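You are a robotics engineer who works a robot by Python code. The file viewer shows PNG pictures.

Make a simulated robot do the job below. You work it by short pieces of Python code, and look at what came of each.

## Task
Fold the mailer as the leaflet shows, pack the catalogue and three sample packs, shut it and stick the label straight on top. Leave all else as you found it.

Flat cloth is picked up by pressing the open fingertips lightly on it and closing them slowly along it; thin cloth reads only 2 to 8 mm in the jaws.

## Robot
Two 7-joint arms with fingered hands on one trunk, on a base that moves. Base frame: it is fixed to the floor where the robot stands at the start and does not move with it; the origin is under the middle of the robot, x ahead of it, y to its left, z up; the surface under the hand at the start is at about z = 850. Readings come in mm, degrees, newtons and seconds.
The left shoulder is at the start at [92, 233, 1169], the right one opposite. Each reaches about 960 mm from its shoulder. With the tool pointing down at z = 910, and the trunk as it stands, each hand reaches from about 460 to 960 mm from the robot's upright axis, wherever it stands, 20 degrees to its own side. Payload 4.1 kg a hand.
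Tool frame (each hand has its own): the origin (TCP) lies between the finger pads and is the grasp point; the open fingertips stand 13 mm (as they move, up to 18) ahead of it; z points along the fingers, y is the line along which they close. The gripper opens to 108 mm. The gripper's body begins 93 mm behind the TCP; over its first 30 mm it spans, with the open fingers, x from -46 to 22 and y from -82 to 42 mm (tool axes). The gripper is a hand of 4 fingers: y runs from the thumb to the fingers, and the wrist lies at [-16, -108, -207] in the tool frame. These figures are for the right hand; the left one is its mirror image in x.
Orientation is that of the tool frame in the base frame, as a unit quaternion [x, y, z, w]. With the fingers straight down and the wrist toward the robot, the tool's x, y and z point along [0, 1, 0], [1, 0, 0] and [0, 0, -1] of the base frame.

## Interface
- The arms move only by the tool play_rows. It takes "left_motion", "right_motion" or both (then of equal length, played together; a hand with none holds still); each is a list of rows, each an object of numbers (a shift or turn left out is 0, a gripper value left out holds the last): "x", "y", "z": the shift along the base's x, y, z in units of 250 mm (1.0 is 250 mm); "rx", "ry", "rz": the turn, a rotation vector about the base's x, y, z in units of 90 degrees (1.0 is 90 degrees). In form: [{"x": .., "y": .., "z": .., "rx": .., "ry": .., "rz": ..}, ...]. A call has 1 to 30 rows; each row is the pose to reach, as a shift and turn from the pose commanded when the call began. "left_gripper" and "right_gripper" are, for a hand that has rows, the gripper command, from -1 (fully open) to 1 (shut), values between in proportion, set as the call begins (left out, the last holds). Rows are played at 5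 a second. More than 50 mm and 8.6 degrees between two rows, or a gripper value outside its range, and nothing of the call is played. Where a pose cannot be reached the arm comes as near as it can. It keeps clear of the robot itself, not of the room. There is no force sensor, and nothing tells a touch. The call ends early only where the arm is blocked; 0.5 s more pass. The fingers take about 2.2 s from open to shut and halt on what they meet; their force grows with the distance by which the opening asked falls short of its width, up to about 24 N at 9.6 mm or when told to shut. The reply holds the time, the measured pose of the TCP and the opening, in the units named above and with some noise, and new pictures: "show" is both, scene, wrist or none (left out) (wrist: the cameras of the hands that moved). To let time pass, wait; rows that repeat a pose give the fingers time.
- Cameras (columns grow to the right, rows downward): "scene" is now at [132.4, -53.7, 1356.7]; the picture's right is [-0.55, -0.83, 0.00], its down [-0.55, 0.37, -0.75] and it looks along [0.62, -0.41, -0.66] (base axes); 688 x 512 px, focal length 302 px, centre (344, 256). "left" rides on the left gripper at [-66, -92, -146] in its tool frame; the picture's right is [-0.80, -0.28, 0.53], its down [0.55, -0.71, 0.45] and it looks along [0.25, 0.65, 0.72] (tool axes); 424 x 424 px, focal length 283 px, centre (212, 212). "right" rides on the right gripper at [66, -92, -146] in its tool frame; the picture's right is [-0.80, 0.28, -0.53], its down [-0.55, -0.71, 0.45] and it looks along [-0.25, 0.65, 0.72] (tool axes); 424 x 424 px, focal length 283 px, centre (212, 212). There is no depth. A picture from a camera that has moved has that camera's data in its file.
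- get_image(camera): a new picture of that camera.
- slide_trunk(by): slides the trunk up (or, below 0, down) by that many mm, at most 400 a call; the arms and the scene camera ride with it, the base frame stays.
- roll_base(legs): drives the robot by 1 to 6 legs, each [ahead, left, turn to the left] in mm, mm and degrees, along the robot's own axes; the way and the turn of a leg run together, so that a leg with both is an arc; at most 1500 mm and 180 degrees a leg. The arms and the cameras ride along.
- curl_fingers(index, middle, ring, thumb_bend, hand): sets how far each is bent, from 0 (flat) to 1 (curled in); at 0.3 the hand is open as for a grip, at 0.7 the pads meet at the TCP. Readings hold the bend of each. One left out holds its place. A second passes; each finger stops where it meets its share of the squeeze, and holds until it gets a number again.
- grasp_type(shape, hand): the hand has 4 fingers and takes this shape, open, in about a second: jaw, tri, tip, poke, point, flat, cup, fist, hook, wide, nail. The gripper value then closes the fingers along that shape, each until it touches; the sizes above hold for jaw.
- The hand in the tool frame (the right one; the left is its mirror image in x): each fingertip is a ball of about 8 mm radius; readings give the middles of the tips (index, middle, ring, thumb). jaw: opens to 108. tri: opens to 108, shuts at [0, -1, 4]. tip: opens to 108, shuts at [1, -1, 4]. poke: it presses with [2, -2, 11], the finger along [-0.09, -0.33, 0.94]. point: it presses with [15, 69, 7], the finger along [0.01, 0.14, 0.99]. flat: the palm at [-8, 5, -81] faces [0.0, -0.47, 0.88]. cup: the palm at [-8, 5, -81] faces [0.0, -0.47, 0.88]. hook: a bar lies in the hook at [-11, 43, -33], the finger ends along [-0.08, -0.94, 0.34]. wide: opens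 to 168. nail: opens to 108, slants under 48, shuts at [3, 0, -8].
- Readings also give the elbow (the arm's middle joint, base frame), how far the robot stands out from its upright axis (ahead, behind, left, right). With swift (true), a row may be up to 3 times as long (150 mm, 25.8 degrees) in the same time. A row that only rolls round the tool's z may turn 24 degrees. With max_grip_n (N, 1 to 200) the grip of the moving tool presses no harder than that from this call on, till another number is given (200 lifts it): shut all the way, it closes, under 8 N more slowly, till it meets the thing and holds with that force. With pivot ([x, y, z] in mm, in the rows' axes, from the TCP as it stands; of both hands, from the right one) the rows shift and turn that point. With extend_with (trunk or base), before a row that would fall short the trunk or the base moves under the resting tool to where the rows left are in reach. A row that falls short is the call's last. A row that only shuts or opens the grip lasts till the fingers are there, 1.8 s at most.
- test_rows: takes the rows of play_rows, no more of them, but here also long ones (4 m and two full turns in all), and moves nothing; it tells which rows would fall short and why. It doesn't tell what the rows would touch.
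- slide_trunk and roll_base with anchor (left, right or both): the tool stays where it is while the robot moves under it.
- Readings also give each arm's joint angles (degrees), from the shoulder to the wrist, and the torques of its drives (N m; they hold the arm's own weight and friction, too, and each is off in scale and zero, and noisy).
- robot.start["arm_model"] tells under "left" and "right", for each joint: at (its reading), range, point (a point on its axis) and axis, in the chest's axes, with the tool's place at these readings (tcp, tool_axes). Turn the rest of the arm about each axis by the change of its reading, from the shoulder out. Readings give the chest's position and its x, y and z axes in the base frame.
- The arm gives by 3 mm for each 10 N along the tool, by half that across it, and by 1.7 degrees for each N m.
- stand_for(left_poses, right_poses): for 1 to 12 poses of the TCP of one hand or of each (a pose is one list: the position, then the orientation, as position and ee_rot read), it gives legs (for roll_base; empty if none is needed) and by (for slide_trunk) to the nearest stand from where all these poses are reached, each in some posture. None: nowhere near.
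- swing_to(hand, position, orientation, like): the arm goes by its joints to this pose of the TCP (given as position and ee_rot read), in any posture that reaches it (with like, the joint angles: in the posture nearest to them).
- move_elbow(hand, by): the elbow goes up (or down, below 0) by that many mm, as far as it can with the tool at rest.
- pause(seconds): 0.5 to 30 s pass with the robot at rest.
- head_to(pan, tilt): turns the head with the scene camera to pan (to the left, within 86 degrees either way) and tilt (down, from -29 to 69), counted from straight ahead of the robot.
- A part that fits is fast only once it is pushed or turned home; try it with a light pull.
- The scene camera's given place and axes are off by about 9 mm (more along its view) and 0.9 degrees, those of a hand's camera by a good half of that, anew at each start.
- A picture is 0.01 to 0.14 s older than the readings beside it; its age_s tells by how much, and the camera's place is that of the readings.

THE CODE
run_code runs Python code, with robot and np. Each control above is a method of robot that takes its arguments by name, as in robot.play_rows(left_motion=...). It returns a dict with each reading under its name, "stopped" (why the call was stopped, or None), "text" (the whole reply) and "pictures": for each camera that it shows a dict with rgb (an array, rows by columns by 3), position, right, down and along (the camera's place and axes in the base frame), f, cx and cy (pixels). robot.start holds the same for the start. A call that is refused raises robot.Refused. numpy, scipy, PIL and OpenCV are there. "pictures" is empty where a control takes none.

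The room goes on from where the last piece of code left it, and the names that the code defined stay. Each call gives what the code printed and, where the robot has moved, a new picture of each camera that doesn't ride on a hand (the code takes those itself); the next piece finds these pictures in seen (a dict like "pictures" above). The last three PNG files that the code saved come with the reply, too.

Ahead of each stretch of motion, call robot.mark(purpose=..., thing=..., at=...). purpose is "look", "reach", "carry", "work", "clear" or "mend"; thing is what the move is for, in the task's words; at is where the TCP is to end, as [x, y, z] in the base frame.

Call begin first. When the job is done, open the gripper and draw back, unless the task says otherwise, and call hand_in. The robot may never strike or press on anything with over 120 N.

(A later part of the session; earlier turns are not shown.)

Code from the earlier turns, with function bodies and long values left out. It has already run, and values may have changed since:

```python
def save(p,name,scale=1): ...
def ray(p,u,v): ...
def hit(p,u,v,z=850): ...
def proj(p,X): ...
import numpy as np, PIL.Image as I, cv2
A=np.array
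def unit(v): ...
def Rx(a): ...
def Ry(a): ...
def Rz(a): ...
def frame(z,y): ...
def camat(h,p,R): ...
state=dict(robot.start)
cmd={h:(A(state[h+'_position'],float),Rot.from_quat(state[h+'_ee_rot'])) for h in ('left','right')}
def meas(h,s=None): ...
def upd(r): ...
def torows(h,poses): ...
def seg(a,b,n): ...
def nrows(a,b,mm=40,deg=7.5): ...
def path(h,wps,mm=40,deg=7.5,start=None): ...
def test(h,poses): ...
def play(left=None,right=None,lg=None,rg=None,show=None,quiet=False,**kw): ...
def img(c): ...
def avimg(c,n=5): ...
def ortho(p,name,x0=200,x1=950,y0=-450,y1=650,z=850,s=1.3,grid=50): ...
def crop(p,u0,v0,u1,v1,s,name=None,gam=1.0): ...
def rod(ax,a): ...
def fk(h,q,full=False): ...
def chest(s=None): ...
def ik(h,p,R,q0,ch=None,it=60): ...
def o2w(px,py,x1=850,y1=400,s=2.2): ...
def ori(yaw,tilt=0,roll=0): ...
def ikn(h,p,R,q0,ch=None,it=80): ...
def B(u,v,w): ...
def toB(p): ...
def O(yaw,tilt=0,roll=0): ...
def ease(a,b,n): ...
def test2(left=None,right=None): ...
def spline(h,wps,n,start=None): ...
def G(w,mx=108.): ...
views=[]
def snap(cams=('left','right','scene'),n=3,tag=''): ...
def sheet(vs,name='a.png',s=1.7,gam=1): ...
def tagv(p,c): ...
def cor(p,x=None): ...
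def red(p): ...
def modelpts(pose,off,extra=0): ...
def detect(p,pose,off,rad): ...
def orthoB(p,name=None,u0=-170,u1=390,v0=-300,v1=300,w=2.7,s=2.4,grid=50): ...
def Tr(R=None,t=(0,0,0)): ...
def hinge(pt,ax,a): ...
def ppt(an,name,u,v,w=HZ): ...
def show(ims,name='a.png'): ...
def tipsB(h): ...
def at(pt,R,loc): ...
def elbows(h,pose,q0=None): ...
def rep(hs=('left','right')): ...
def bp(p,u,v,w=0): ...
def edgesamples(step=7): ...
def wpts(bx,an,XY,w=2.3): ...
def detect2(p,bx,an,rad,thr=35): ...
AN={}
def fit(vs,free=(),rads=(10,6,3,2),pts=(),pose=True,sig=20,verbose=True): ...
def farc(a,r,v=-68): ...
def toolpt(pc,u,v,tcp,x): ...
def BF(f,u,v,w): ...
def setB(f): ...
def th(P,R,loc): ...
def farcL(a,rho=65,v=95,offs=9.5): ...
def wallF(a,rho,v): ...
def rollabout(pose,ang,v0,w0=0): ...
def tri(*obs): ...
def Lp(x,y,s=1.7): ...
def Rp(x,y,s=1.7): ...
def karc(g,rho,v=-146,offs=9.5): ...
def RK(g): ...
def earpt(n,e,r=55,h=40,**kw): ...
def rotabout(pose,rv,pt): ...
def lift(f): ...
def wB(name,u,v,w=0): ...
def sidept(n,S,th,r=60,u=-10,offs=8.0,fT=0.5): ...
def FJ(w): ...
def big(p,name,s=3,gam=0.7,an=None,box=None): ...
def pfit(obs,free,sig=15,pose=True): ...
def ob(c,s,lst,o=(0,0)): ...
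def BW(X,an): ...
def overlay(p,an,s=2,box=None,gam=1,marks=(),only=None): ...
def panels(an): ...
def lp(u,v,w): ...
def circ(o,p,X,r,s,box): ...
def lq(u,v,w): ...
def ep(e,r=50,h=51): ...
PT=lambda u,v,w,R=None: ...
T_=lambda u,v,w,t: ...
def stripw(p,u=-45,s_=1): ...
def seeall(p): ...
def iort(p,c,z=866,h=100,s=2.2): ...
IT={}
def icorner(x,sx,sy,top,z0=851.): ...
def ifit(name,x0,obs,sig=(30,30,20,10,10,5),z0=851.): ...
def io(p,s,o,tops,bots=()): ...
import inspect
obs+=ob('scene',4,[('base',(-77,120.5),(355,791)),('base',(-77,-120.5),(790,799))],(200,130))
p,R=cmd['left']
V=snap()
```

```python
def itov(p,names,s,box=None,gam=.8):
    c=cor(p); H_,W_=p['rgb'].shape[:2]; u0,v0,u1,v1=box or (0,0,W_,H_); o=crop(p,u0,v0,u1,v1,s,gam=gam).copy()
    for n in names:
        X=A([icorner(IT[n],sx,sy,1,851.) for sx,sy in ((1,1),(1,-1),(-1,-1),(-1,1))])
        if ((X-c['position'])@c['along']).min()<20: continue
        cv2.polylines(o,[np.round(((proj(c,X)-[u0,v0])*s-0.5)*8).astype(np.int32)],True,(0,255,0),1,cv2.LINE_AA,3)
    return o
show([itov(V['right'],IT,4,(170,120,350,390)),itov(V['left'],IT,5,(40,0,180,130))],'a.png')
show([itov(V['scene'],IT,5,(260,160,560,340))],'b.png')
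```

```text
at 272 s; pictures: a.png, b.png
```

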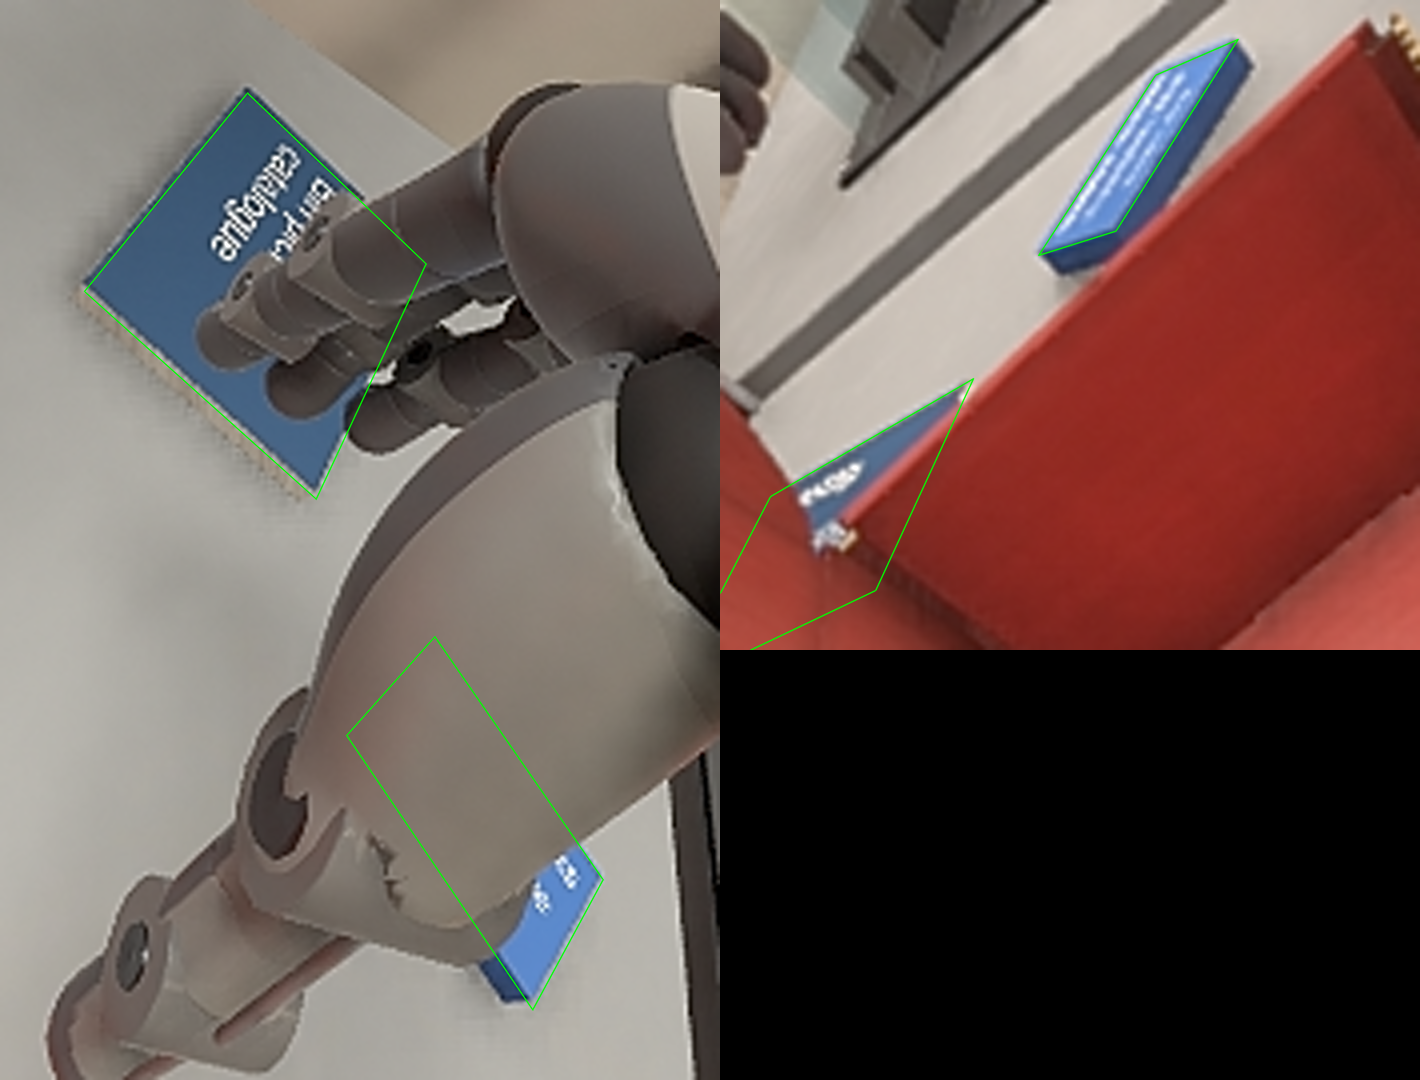

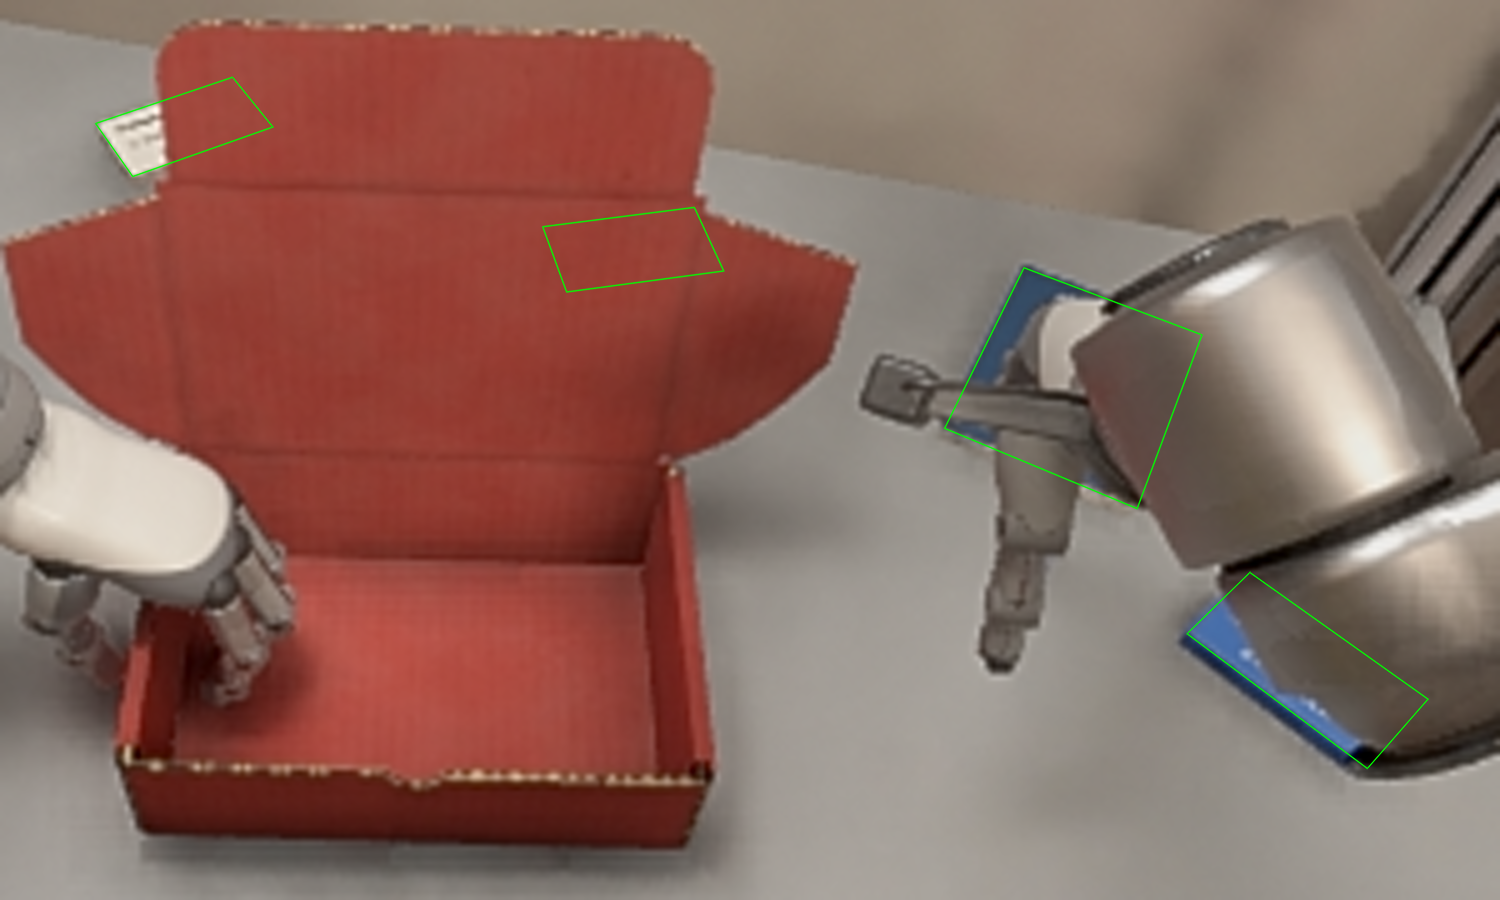

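```python
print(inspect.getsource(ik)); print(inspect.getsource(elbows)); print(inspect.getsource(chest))
print({k:v for k,v in state.items() if k not in('text',)})
c=IT['cat']; Rc=ori(c[2]); Pc=A([c[0],c[1],860.])
print(test('right',[(Pc+[0,0,60],Rc),(Pc,Rc),(Pc+[0,0,80],Rc),(B(-20,-220,130),O(40)),(B(5,0,120),O(90)),(B(5,0,12),O(90))]))
w=IT['white']
for roll in (25,35,45):
    Rw=ori(w[2]-180,0,roll); print(roll,Rw.apply([0,0,1]).round(2), (A([w[0],w[1],862])+Rw.apply([16,-108,-207])).round(), test('left',[(B(-6,130,130),O(-90)),(A([600,300,1000]),ori(-60,0,roll)),(A([w[0],w[1],920]),Rw),(A([w[0],w[1],862]),Rw)]))
```

```text
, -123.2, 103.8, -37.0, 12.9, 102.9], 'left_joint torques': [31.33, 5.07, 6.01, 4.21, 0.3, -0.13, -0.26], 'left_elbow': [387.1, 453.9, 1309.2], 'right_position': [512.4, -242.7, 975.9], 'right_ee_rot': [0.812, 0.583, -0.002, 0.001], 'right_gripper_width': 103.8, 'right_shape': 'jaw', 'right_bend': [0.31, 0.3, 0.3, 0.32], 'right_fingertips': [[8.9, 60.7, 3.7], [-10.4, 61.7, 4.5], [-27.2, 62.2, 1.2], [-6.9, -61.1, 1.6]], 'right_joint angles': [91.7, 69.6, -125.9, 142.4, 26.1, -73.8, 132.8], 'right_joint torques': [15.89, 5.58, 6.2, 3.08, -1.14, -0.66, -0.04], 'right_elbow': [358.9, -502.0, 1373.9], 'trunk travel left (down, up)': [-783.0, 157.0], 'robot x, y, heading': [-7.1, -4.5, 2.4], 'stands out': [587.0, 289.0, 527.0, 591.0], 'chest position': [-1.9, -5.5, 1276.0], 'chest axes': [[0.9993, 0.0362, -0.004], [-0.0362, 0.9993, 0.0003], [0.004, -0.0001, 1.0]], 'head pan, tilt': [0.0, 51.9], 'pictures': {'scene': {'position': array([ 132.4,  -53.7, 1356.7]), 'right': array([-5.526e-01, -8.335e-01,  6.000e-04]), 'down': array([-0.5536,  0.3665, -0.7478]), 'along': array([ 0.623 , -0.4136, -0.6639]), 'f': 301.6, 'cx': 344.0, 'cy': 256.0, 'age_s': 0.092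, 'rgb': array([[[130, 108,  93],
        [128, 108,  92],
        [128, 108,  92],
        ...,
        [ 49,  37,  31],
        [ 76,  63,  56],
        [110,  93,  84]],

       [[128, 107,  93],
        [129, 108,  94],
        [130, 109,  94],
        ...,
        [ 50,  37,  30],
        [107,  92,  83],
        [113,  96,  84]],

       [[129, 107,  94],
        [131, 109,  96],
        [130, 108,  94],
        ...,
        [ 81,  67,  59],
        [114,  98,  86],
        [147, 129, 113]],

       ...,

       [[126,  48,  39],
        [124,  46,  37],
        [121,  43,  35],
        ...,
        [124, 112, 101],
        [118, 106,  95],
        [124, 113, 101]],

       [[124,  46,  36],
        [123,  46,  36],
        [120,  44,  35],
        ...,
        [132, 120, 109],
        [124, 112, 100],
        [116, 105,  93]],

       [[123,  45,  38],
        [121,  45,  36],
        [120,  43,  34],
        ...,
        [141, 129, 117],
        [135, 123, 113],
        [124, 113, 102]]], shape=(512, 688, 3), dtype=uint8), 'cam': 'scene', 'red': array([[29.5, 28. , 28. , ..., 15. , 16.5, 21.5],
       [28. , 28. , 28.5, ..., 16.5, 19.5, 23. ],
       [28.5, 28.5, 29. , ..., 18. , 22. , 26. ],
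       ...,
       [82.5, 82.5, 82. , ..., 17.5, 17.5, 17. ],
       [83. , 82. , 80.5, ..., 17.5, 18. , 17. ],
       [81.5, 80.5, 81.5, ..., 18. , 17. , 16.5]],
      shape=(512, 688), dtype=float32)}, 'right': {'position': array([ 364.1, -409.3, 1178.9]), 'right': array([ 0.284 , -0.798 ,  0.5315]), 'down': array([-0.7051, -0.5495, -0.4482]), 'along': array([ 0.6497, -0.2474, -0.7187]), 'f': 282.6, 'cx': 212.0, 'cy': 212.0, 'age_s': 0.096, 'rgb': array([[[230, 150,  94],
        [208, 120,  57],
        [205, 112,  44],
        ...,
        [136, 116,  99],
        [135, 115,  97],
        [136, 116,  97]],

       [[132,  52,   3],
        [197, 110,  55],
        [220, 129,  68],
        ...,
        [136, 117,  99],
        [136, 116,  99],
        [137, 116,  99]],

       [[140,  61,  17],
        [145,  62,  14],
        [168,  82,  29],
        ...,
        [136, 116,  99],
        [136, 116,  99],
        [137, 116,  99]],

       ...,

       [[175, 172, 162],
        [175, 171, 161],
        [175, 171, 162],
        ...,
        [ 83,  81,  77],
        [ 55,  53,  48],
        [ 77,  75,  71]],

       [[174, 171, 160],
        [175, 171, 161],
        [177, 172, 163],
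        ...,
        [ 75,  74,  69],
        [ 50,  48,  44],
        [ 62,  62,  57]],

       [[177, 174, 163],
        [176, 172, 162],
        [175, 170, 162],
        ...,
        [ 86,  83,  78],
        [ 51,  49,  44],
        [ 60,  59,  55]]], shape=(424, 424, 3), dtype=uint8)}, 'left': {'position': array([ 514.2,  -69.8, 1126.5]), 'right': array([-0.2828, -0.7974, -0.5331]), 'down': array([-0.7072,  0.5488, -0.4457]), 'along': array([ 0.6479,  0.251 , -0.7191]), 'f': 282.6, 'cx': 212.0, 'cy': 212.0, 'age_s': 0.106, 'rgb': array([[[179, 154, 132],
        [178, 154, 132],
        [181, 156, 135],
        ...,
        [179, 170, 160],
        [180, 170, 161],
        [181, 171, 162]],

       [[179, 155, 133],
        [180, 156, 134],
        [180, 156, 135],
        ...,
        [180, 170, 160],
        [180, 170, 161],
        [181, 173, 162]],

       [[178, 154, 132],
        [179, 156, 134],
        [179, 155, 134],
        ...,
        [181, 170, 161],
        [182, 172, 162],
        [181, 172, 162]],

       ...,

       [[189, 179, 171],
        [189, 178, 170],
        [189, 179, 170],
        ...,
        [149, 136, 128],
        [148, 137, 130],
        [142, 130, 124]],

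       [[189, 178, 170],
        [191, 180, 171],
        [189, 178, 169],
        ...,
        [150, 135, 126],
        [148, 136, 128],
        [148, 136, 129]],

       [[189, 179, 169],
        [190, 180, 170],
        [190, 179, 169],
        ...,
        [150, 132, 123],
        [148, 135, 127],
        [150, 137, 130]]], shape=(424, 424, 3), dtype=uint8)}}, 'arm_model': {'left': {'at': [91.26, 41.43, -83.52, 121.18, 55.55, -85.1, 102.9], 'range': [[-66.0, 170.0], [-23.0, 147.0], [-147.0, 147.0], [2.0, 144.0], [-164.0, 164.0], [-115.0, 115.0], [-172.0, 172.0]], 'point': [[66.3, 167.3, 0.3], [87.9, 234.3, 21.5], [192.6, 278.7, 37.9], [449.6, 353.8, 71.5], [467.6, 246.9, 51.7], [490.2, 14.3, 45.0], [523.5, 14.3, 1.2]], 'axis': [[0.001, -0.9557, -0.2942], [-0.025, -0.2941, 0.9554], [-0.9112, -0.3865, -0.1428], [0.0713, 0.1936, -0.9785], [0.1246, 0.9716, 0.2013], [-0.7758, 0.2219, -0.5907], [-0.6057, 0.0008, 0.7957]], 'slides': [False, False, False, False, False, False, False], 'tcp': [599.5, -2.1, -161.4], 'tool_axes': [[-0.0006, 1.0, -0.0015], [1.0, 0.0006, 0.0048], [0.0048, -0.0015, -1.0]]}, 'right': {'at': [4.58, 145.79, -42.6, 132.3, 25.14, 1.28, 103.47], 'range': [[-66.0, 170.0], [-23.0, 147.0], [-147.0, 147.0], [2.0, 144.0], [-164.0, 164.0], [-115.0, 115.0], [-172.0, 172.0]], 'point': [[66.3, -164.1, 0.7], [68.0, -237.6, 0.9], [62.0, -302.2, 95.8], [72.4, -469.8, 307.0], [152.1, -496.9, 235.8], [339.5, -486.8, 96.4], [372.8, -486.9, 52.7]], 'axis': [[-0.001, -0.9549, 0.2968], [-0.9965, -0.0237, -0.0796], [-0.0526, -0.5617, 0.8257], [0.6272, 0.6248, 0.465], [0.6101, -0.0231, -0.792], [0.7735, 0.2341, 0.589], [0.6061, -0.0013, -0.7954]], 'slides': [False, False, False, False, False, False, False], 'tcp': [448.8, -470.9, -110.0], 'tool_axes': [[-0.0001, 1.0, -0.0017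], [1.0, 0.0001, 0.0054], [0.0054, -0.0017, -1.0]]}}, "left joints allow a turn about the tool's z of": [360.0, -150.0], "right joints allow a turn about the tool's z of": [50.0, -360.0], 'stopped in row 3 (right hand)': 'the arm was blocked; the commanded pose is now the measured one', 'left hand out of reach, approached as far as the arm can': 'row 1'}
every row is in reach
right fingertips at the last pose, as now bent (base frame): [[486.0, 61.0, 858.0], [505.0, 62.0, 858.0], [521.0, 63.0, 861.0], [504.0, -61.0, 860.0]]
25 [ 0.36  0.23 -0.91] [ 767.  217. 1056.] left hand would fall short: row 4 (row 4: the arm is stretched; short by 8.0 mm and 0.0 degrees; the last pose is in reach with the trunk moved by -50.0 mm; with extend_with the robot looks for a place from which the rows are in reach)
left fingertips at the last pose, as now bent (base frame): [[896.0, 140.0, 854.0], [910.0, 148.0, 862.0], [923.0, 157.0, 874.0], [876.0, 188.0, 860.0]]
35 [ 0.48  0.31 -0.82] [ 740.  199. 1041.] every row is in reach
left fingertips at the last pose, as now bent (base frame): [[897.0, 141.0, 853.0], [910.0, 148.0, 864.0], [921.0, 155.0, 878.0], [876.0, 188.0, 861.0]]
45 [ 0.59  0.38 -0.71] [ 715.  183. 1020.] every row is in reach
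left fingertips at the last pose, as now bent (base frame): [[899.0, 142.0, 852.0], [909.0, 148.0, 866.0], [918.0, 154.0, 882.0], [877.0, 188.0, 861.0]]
at 272 s; pictures: scene
```

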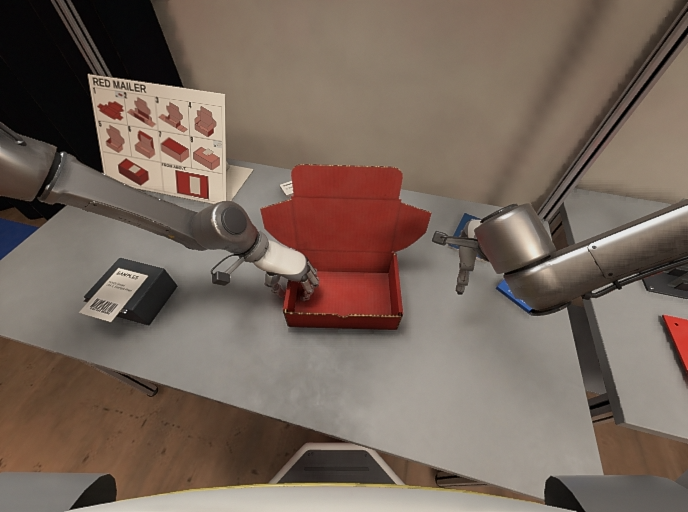

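```python
robot.mark(purpose='reach',thing='catalogue',at=[float(c[0]),float(c[1]),905.])
r=robot.grasp_type(shape='wide',hand='right'); upd(r); print(state['right_fingertips'],state['right_gripper_width'])
c=IT['cat']; Rc=ori(c[2])
Pc=A([c[0],c[1],851.])-Rc.apply([-5,0,0])
L=spline('left',[(B(-6,119,70),O(-90)),(B(-6,130,112),O(-90)),(B(10,200,135),O(-85)),(B(40,280,140),O(-75))],11)
Rr=spline('right',[(Pc+[-40,25,85],Rc),(Pc+[0,0,48],Rc)],11)
play(left=L,right=Rr,rg=G(164,168))
rep(['right'])
V=snap()
show([itov(V['right'],['cat'],3)],'a.png')
```

```text
[[8.4, 89.9, -17.6], [-10.2, 90.5, -16.6], [-26.9, 89.8, -20.8], [-10.4, -88.7, -15.5]] 163.1
left at [527.2 280.6 991.7] err [ 1.4 -0.7  0.7] 0.3 w 35.4 q [89.1, 78.5, -119.8, 103.4, -30.6, 30.2, 97.6] elb [267.6, 550.0, 1373.4]
right at [ 703.6 -352.2  900.1] err [-0.2  0.9  1.1] 0.3 w 163.1 q [84.8, 61.9, -123.5, 100.2, 37.9, -48.5, 121.6] elb [387.5, -475.2, 1329.9]
right tcpB [ 206.6 -356.5   49.1] err [-0.2  0.9  1.1] rot [-0.1 -0.1 -0.3] w 163.1 tipsB [[288.9, -393.7, 66.8], [280.2, -410.2, 65.9], [271.3, -424.3, 70.1], [122.5, -321.0, 65.3]] 
    loc [[8.4, 89.9, -17.6], [-10.2, 90.5, -16.6], [-26.9, 89.8, -20.8], [-10.8, -90.7, -16.3]] tq [21.13, 9.68, 7.56, -0.69, -0.8, -0.5, -0.03] elb [387.5, -475.2, 1329.9]
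at 276 s; pictures: scene, a.png
```

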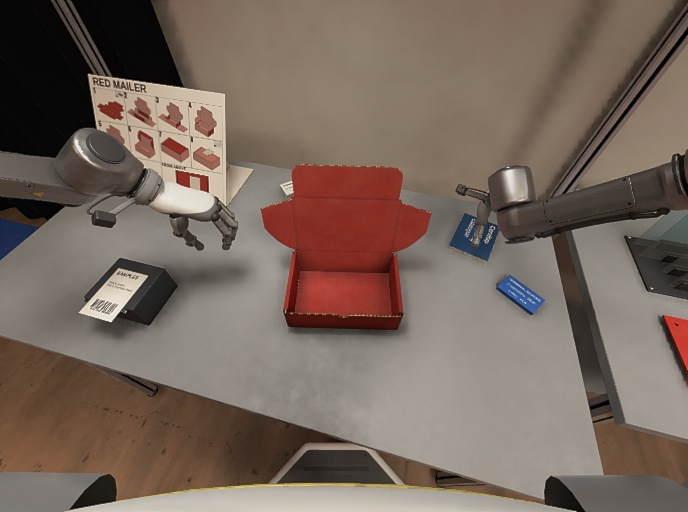

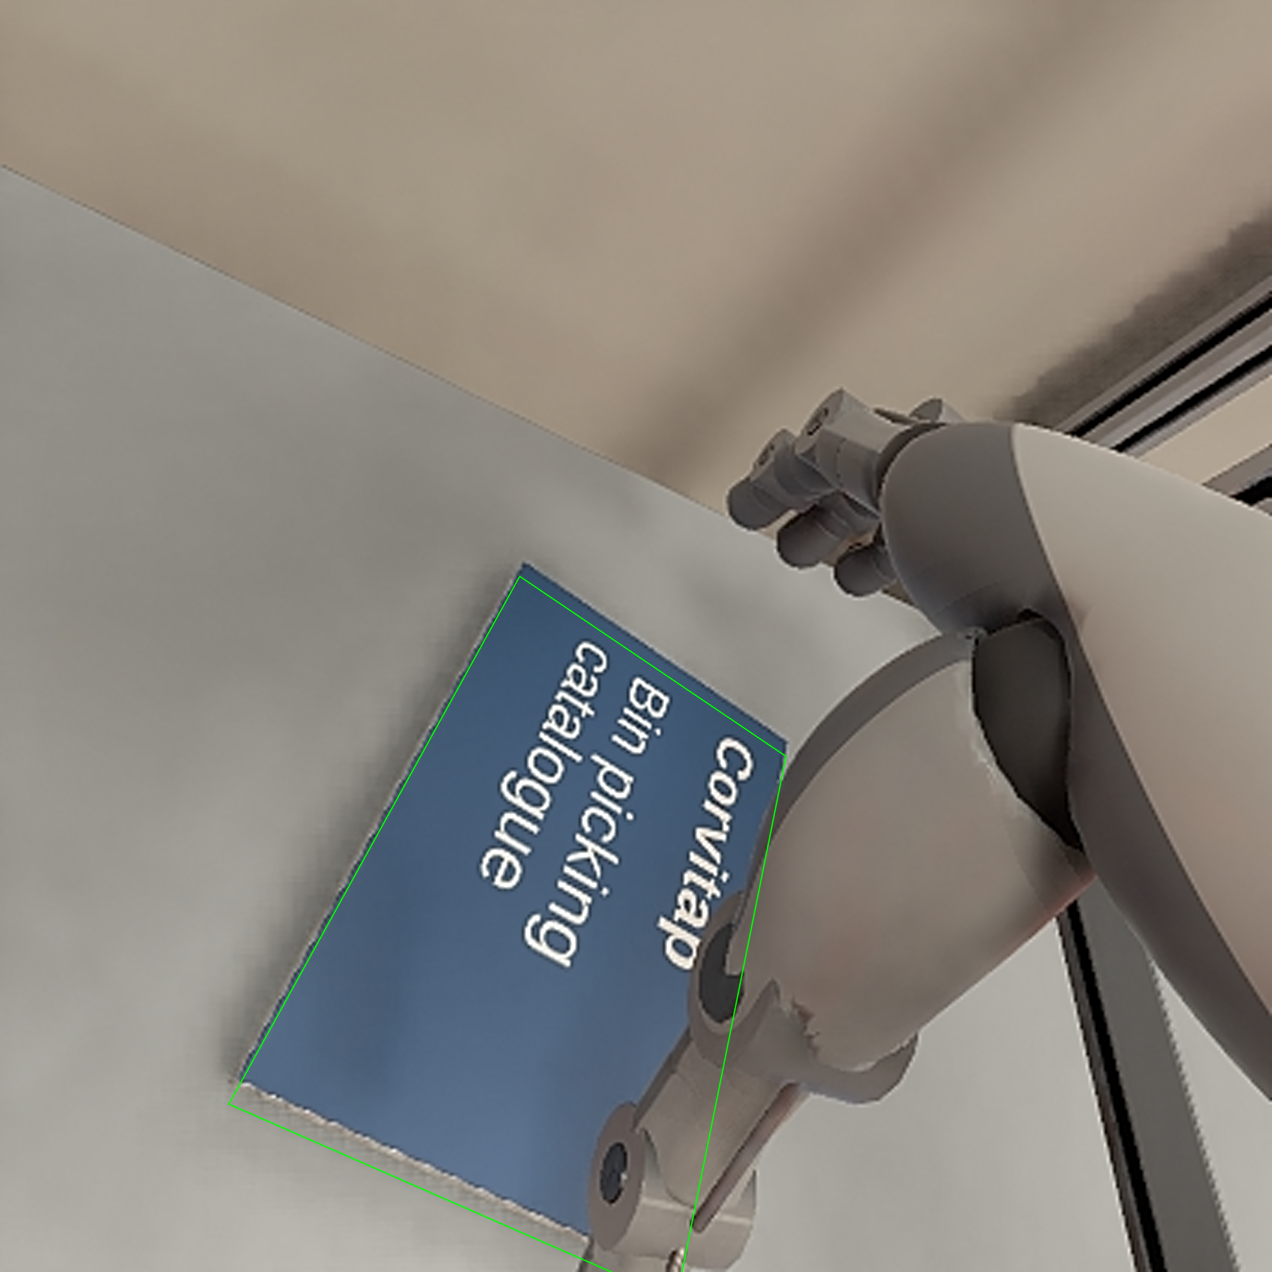

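```python
pr=[p for p in views if p['cam']=='right']
obs=io(pr[-1],3,(0,0),[(522,563),(787,744),(238,1082)])+io(pr[-2],4,(170,120),[(247,87),(83,287),(316,493)])
ifit('cat',IT['cat'],obs,sig=(30,30,20,10,10,1))
show([itov(V['right'],['cat'],4,(60,170,290,424)),itov(V['scene'],['cat','blue'],8,(440,200,560,325))],'a.png')
```

```text
cat [705.6, -359.2, -28.2, 146.6, 104.5, 7.4] res [0.4, 0.2, 0.5, 0.5, 1.1, 0.7]
at 276 s; pictures: a.png
```

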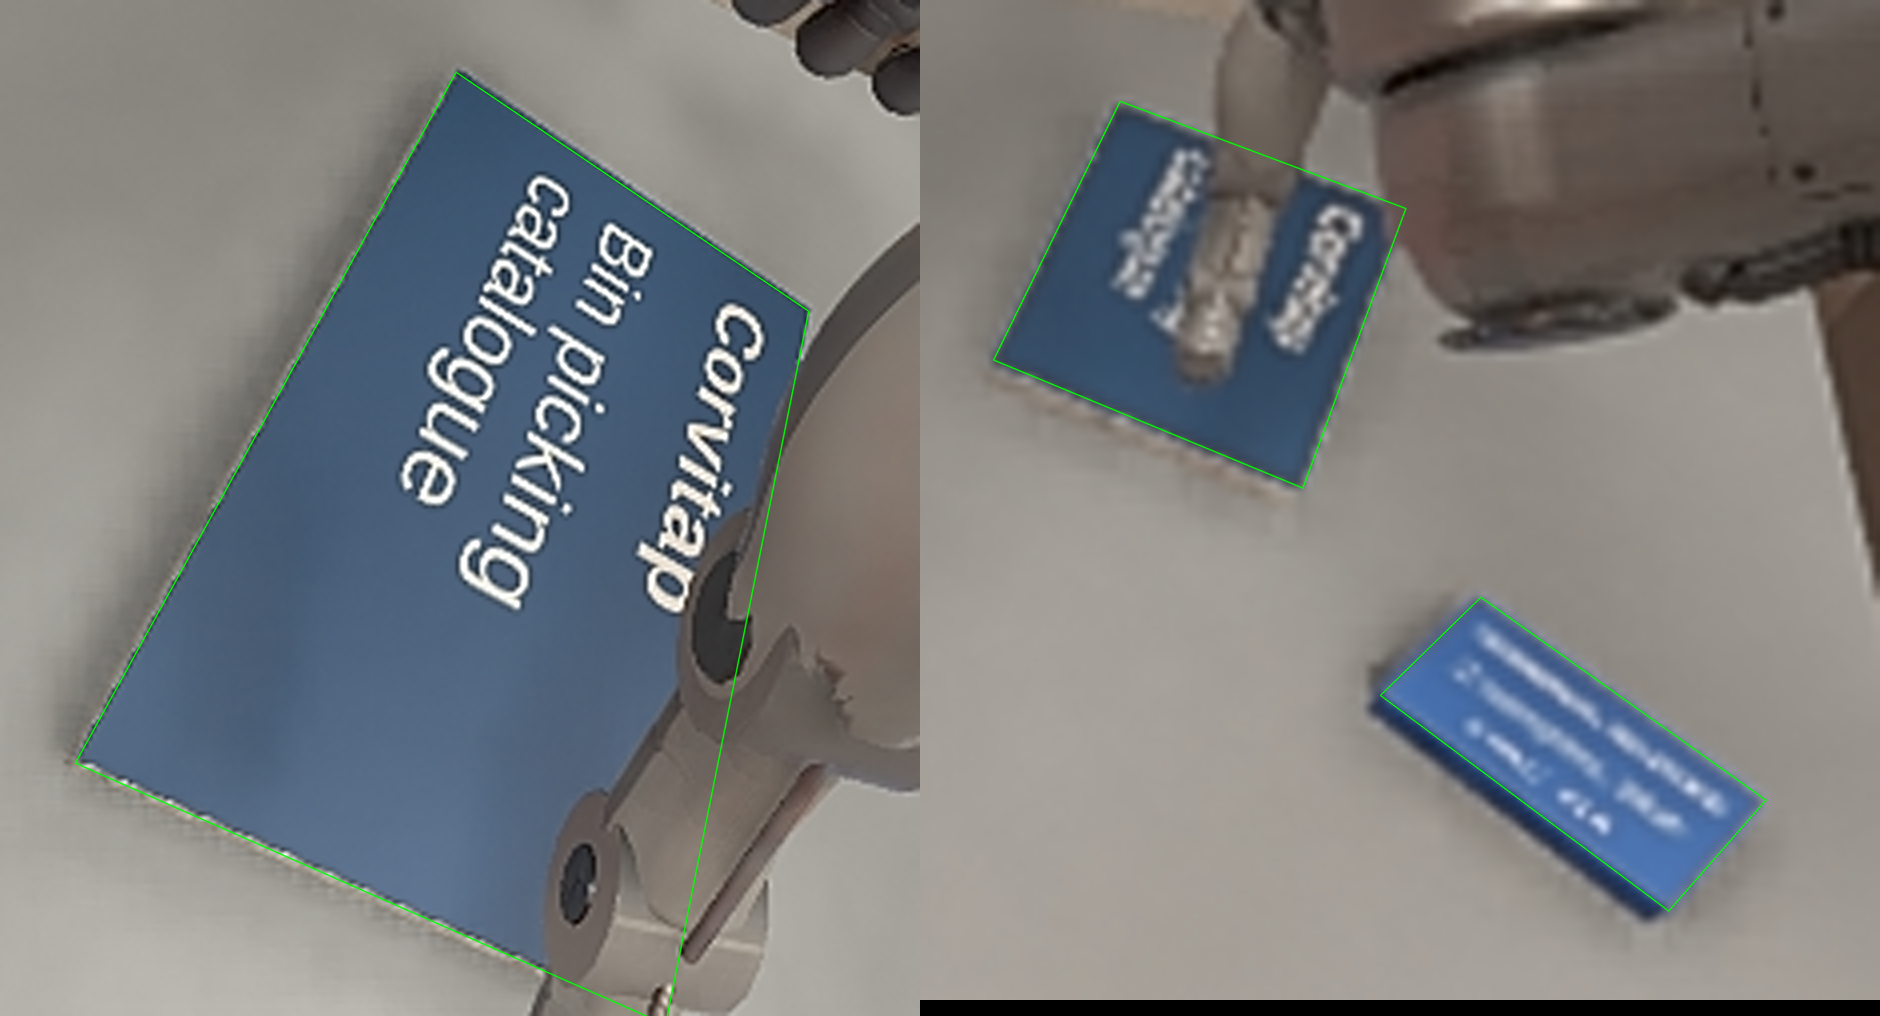

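```python
c=IT['cat']; Rc=ori(c[2])
Pc=A([c[0],c[1],851.])-Rc.apply([-9,0,0])
robot.mark(purpose='reach',thing='catalogue',at=(Pc+[0,0,-5]).tolist())
play(right=[(Pc+[0,0,30],Rc),(Pc+[0,0,12],Rc),(Pc+[0,0,1],Rc),(Pc+[0,0,-4.5],Rc)],rg=-1)
rep(['right'])
V=snap(('right',),2)
show([itov(V['right'],['cat'],2)],'a.png')
```

```text
right at [ 710.7 -351.4  846. ] err [ 0.8 -0.1 -0.5] 0.4 w 165.3 q [79.5, 57.7, -123.2, 93.8, 34.6, -46.0, 124.4] elb [401.8, -464.0, 1286.1]
right tcpB [ 213.8 -355.9   -5. ] err [ 0.8 -0.1 -0.5] rot [-0.1 -0.1 -0.4] w 165.3 tipsB [[298.4, -393.6, 14.0], [288.2, -410.0, 13.8], [280.3, -425.5, 18.1], [129.6, -320.3, 11.2]] 
    loc [[9.1, 92.3, -18.9], [-10.2, 91.5, -18.6], [-27.6, 92.3, -22.9], [-10.8, -90.7, -16.3]] tq [21.52, 10.38, 7.11, -0.58, -0.77, -0.63, -0.09] elb [401.8, -464.0, 1286.1]
at 277 s; pictures: scene, a.png
```

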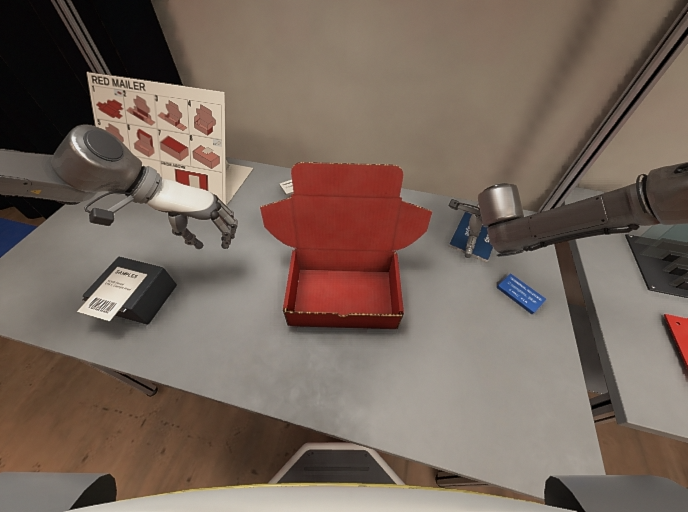

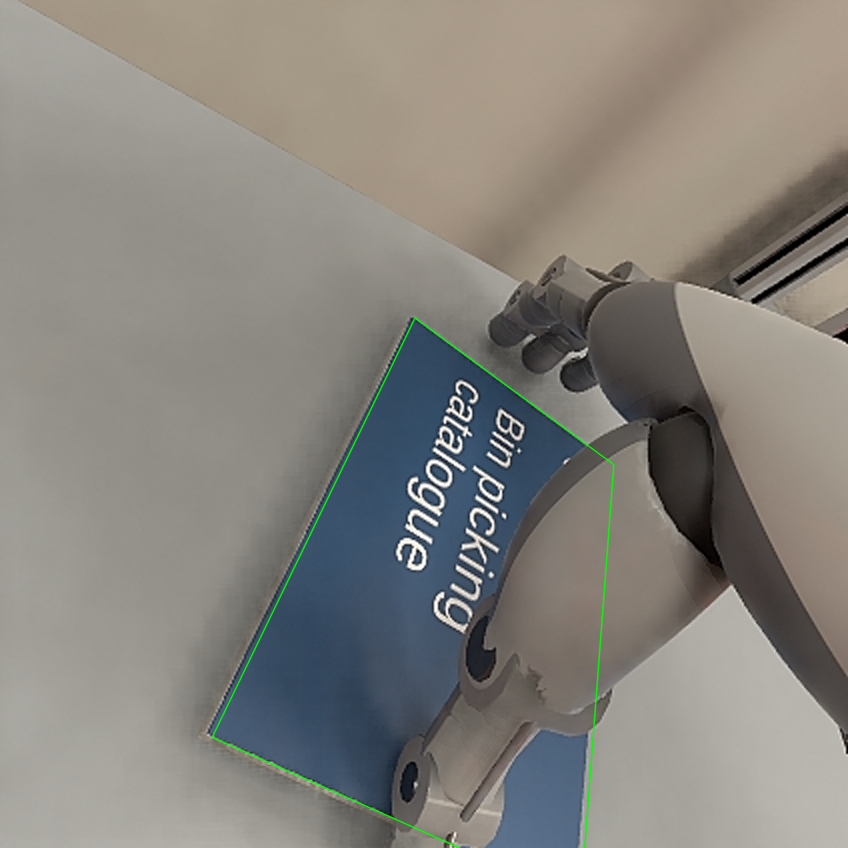

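```python
p,R=cmd['right']
play(right=[(p,R)],rg=1,max_grip_n=12)
rep(['right'])
V=snap(('right',),2)
show([itov(V['right'],['cat'],2)],'a.png')
```

```text
right at [ 712.3 -352.7  849.6] err [ 2.4 -1.4  3.1] 1.4 w 150.1 q [79.5, 57.8, -123.0, 94.0, 33.2, -47.1, 125.3] elb [401.8, -464.0, 1286.1]
right tcpB [ 215.3 -357.2   -1.4] err [ 2.4 -1.4  3.1] rot [-0.9 -1.  -0.3] w 150.1 tipsB [[286.5, -388.8, 7.4], [281.2, -405.8, 5.2], [267.9, -417.7, 8.8], [132.9, -322.1, 12.2]] 
    loc [[7.5, 77.7, -7.0], [-9.9, 81.4, -4.7], [-26.8, 75.8, -8.3], [-10.1, -88.7, -15.6]] tq [15.67, 7.23, 4.43, 2.37, 0.36, 0.52, -0.07] elb [401.8, -464.0, 1286.1]
at 280 s; pictures: scene, a.png
```

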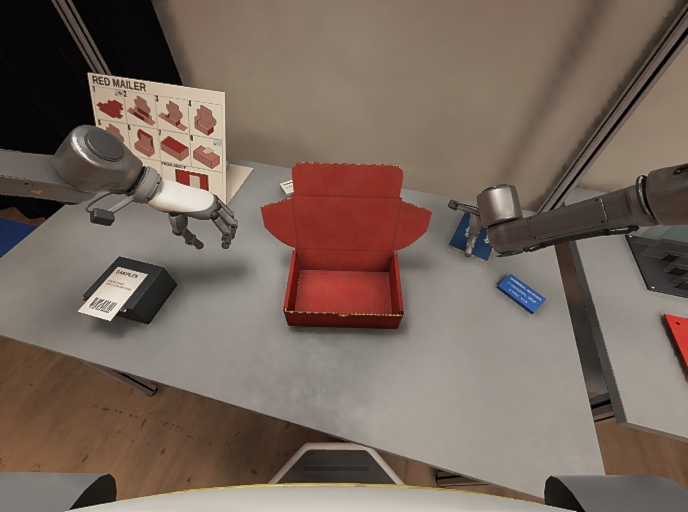

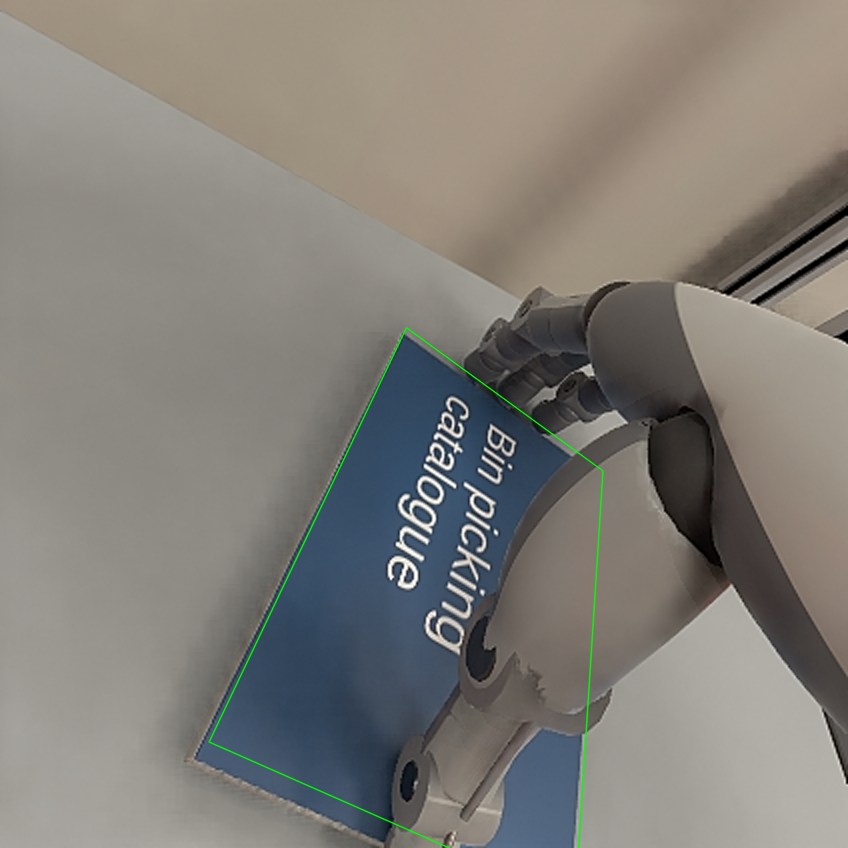

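```python
p,R=cmd['right']; Rc=ori(c[2],3.6)
play(right=[(p+[0,0,-0.3],Rc)]*2,rg=1)
rep(['right'])
V=snap(('right',),2)
show([itov(V['right'],['cat'],2)],'a.png')
```

```text
right at [ 710.2 -349.7  850.2] err [0.3 1.6 4. ] 0.3 w 146.3 q [78.5, 58.0, -122.3, 94.9, 29.4, -49.4, 127.6] elb [400.3, -466.1, 1281.8]
right tcpB [ 213.3 -354.2   -0.8] err [0.4 1.6 4. ] rot [-0.3 -0.  -0.1] w 146.3 tipsB [[284.0, -383.8, 10.5], [273.9, -399.9, 5.6], [265.4, -414.0, 11.8], [130.9, -319.3, 7.3]] 
    loc [[8.8, 76.7, -6.4], [-10.2, 75.5, -1.4], [-26.7, 75.4, -7.6], [-10.0, -88.2, -13.8]] tq [14.21, 7.15, 3.29, 1.58, 0.15, 0.39, 0.0] elb [400.3, -466.1, 1281.8]
at 283 s; pictures: scene, a.png
```

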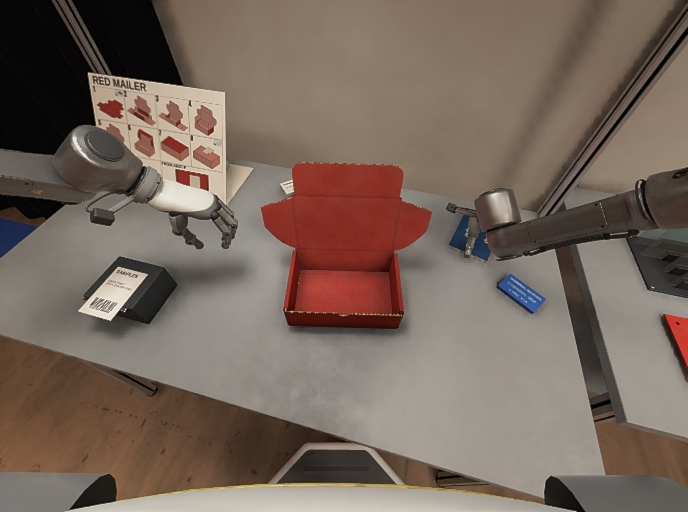

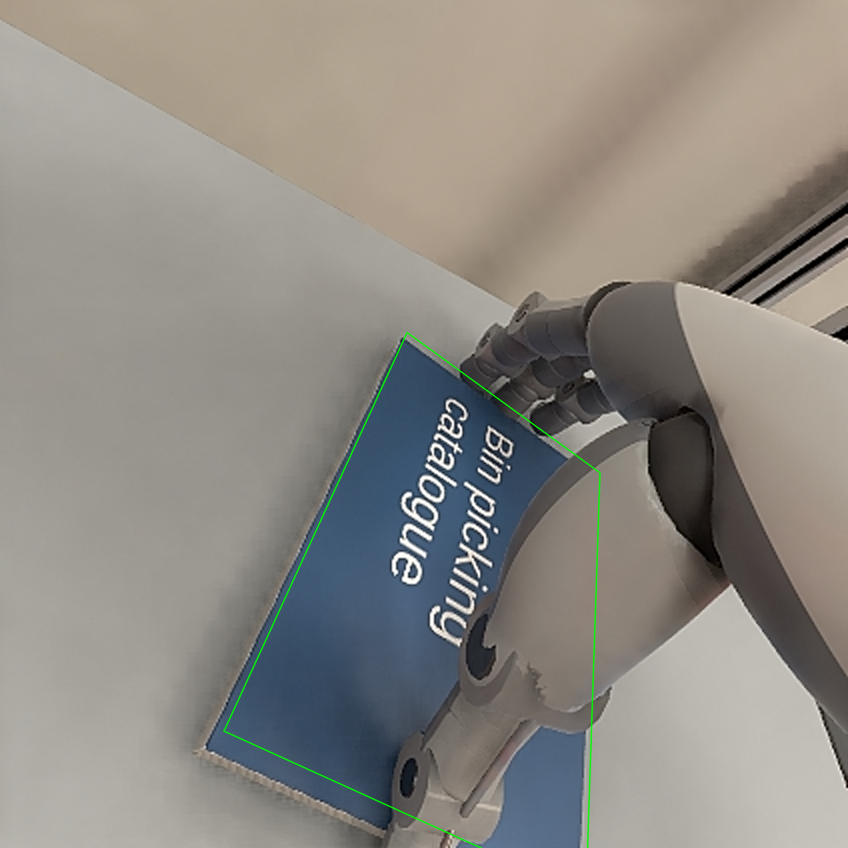

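```python
p,R=cmd['right']
robot.mark(purpose='carry',thing='catalogue',at=B(5,0,2).tolist())
play(right=[(p+[0,0,d],R) for d in (5,11,19,29,40)])
rep(['right'])
V=snap()
show([itov(V['right'],['cat'],2),crop(V['scene'],420,170,540,290,7)],'a.png')
```

```text
right at [ 708.9 -352.7  885.4] err [-1.  -1.4 -0.8] 0.3 w 129.2 q [83.2, 61.2, -123.4, 99.8, 31.9, -50.6, 125.9] elb [391.5, -474.4, 1311.0]
right tcpB [ 211.9 -357.1   34.4] err [-1.  -1.4 -0.8] rot [-0.1 -0.1 -0.3] w 129.2 tipsB [[277.4, -384.1, 40.7], [259.8, -396.0, 34.9], [259.2, -414.6, 44.1], [140.3, -326.9, 34.3]] 
    loc [[8.8, 70.5, -1.8], [-10.2, 60.7, 3.4], [-26.7, 69.9, -5.2], [-9.0, -77.1, -4.9]] tq [21.62, 9.32, 7.89, 0.01, -0.87, -0.68, -0.02] elb [391.5, -474.4, 1311.0]
at 286 s; pictures: scene, a.png
```

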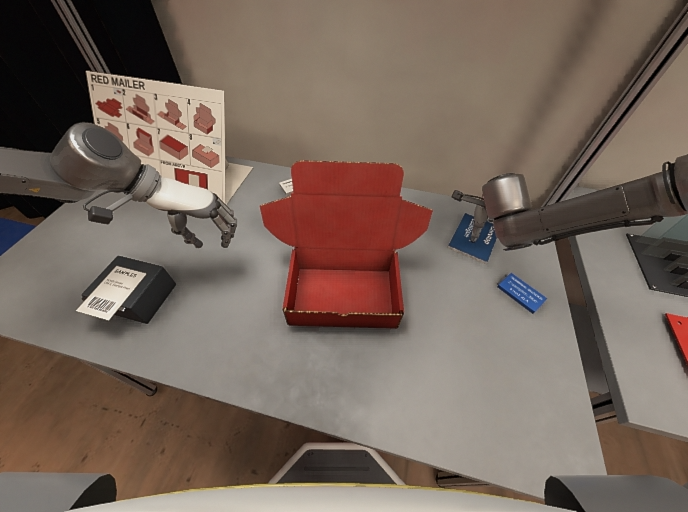

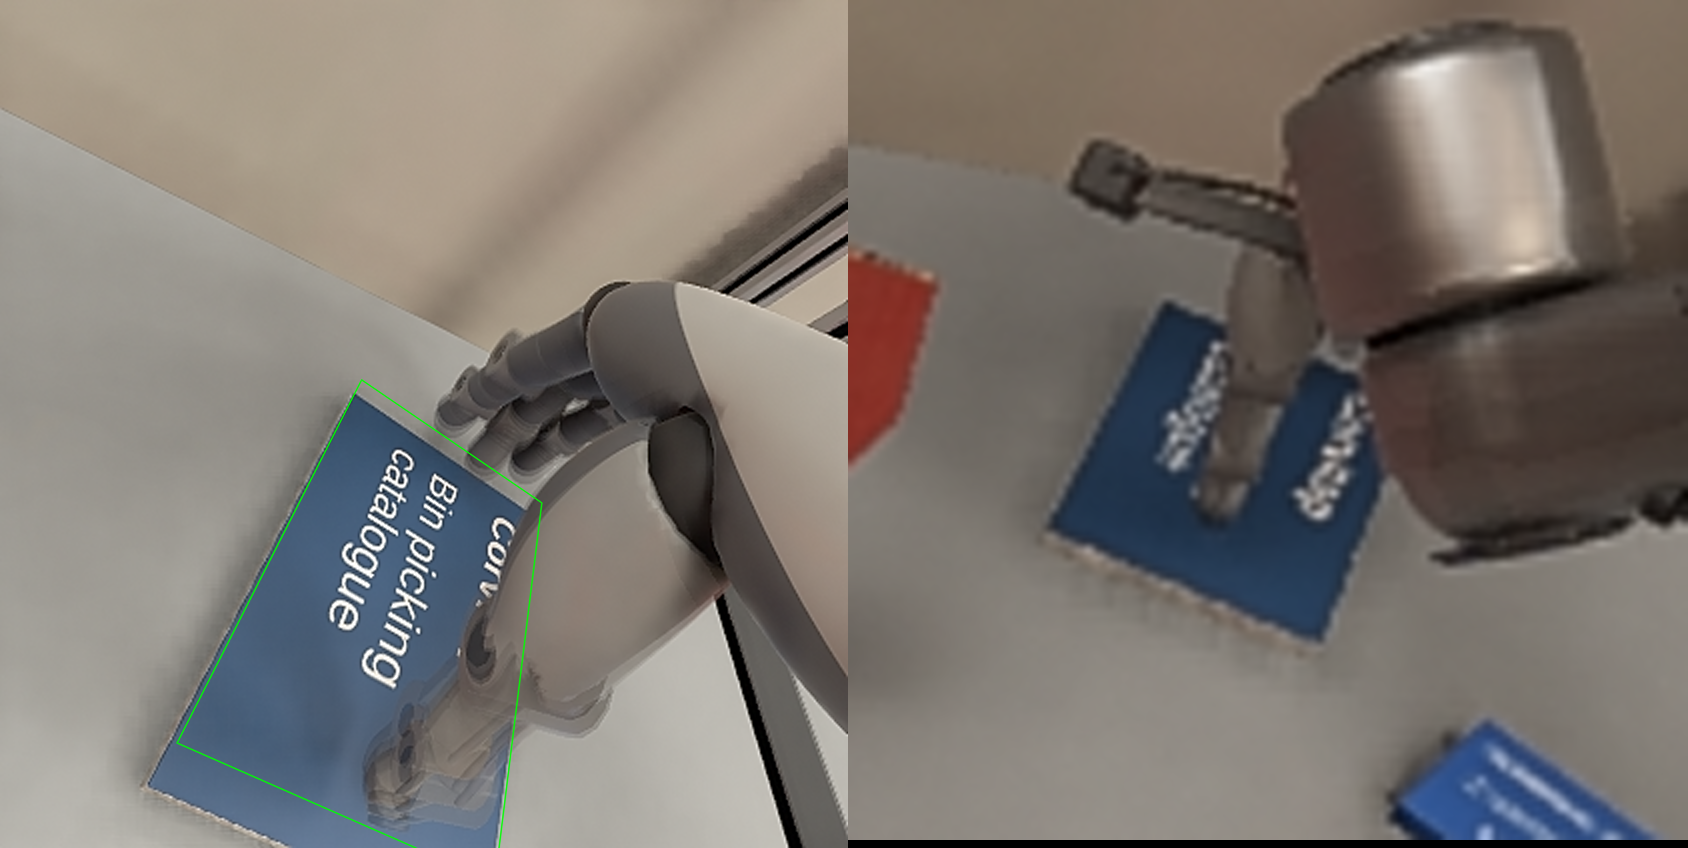

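```python
obs=io(V['right'],2,(0,0),[(356,393),(147,785)])+io(V['scene'],7,(420,170),[(319,300),(202,524),(474,641)])
x0=IT['cat'].copy(); x0[3:]=[147.5,105,7.6]
ifit('cat',x0,obs,sig=(30,30,20,.5,.5,.3))
c=IT['cat']; Rc=ori(c[2]+90)
Pc=A([c[0],c[1],851.])-Rc.apply([-7,0,0])
print(test('right',[(Pc+[0,0,40],Rc),(Pc+[0,0,11],Rc),(Pc+[0,0,80],Rc),(B(-20,-260,130),O(20)),(B(-10,0,120),O(0)),(B(-2,7,14),O(0))]))
```

```text
cat [696.7, -353.9, -29.1, 147.6, 105.0, 7.6] res [0.4, 0.2, 0.5, 0.7, 0.4]
every row is in reach
right fingertips at the last pose, as now bent (base frame): [[500.0, 15.0, 860.0], [493.0, -3.0, 860.0], [500.0, -21.0, 864.0], [473.0, 7.0, 861.0]]
at 288 s; pictures: scene
```

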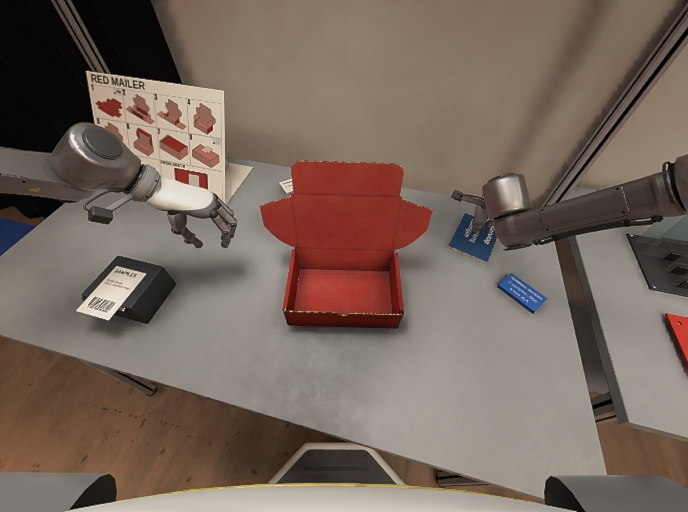

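```python
robot.mark(purpose='mend',thing='catalogue',at=(Pc+[0,0,11]).tolist())
play(right=spline('right',[(Pc+[0,0,38],ori(c[2]+50)),(Pc+[0,0,28],Rc)],14),rg=G(122,168))
rep(['right'])
V=snap(('right','scene'),2)
show([itov(V['right'],['cat'],3)],'a.png')
```

```text
right at [ 689.8 -352.6  878.2] err [-0.8 -2.1 -0.8] 0.3 w 123.0 q [78.5, 63.3, -126.2, 70.4, 5.0, 32.6, 75.1] elb [374.9, -493.2, 1290.2]
right tcpB [ 192.8 -356.7   27.2] err [-0.8 -2.1 -0.8] rot [-0.2  0.2 -0.1] w 123.0 tipsB [[220.0, -293.9, 26.5], [235.5, -301.7, 26.6], [252.0, -310.9, 30.7], [165.2, -419.1, 29.4]] 
    loc [[8.1, 68.0, 0.4], [-9.2, 69.0, 0.3], [-28.1, 69.3, -3.8], [-7.5, -67.8, -1.9]] tq [21.26, 10.81, 6.2, -1.96, 0.78, 0.17, -0.09] elb [374.9, -493.2, 1290.2]
at 291 s; pictures: scene, a.png
```

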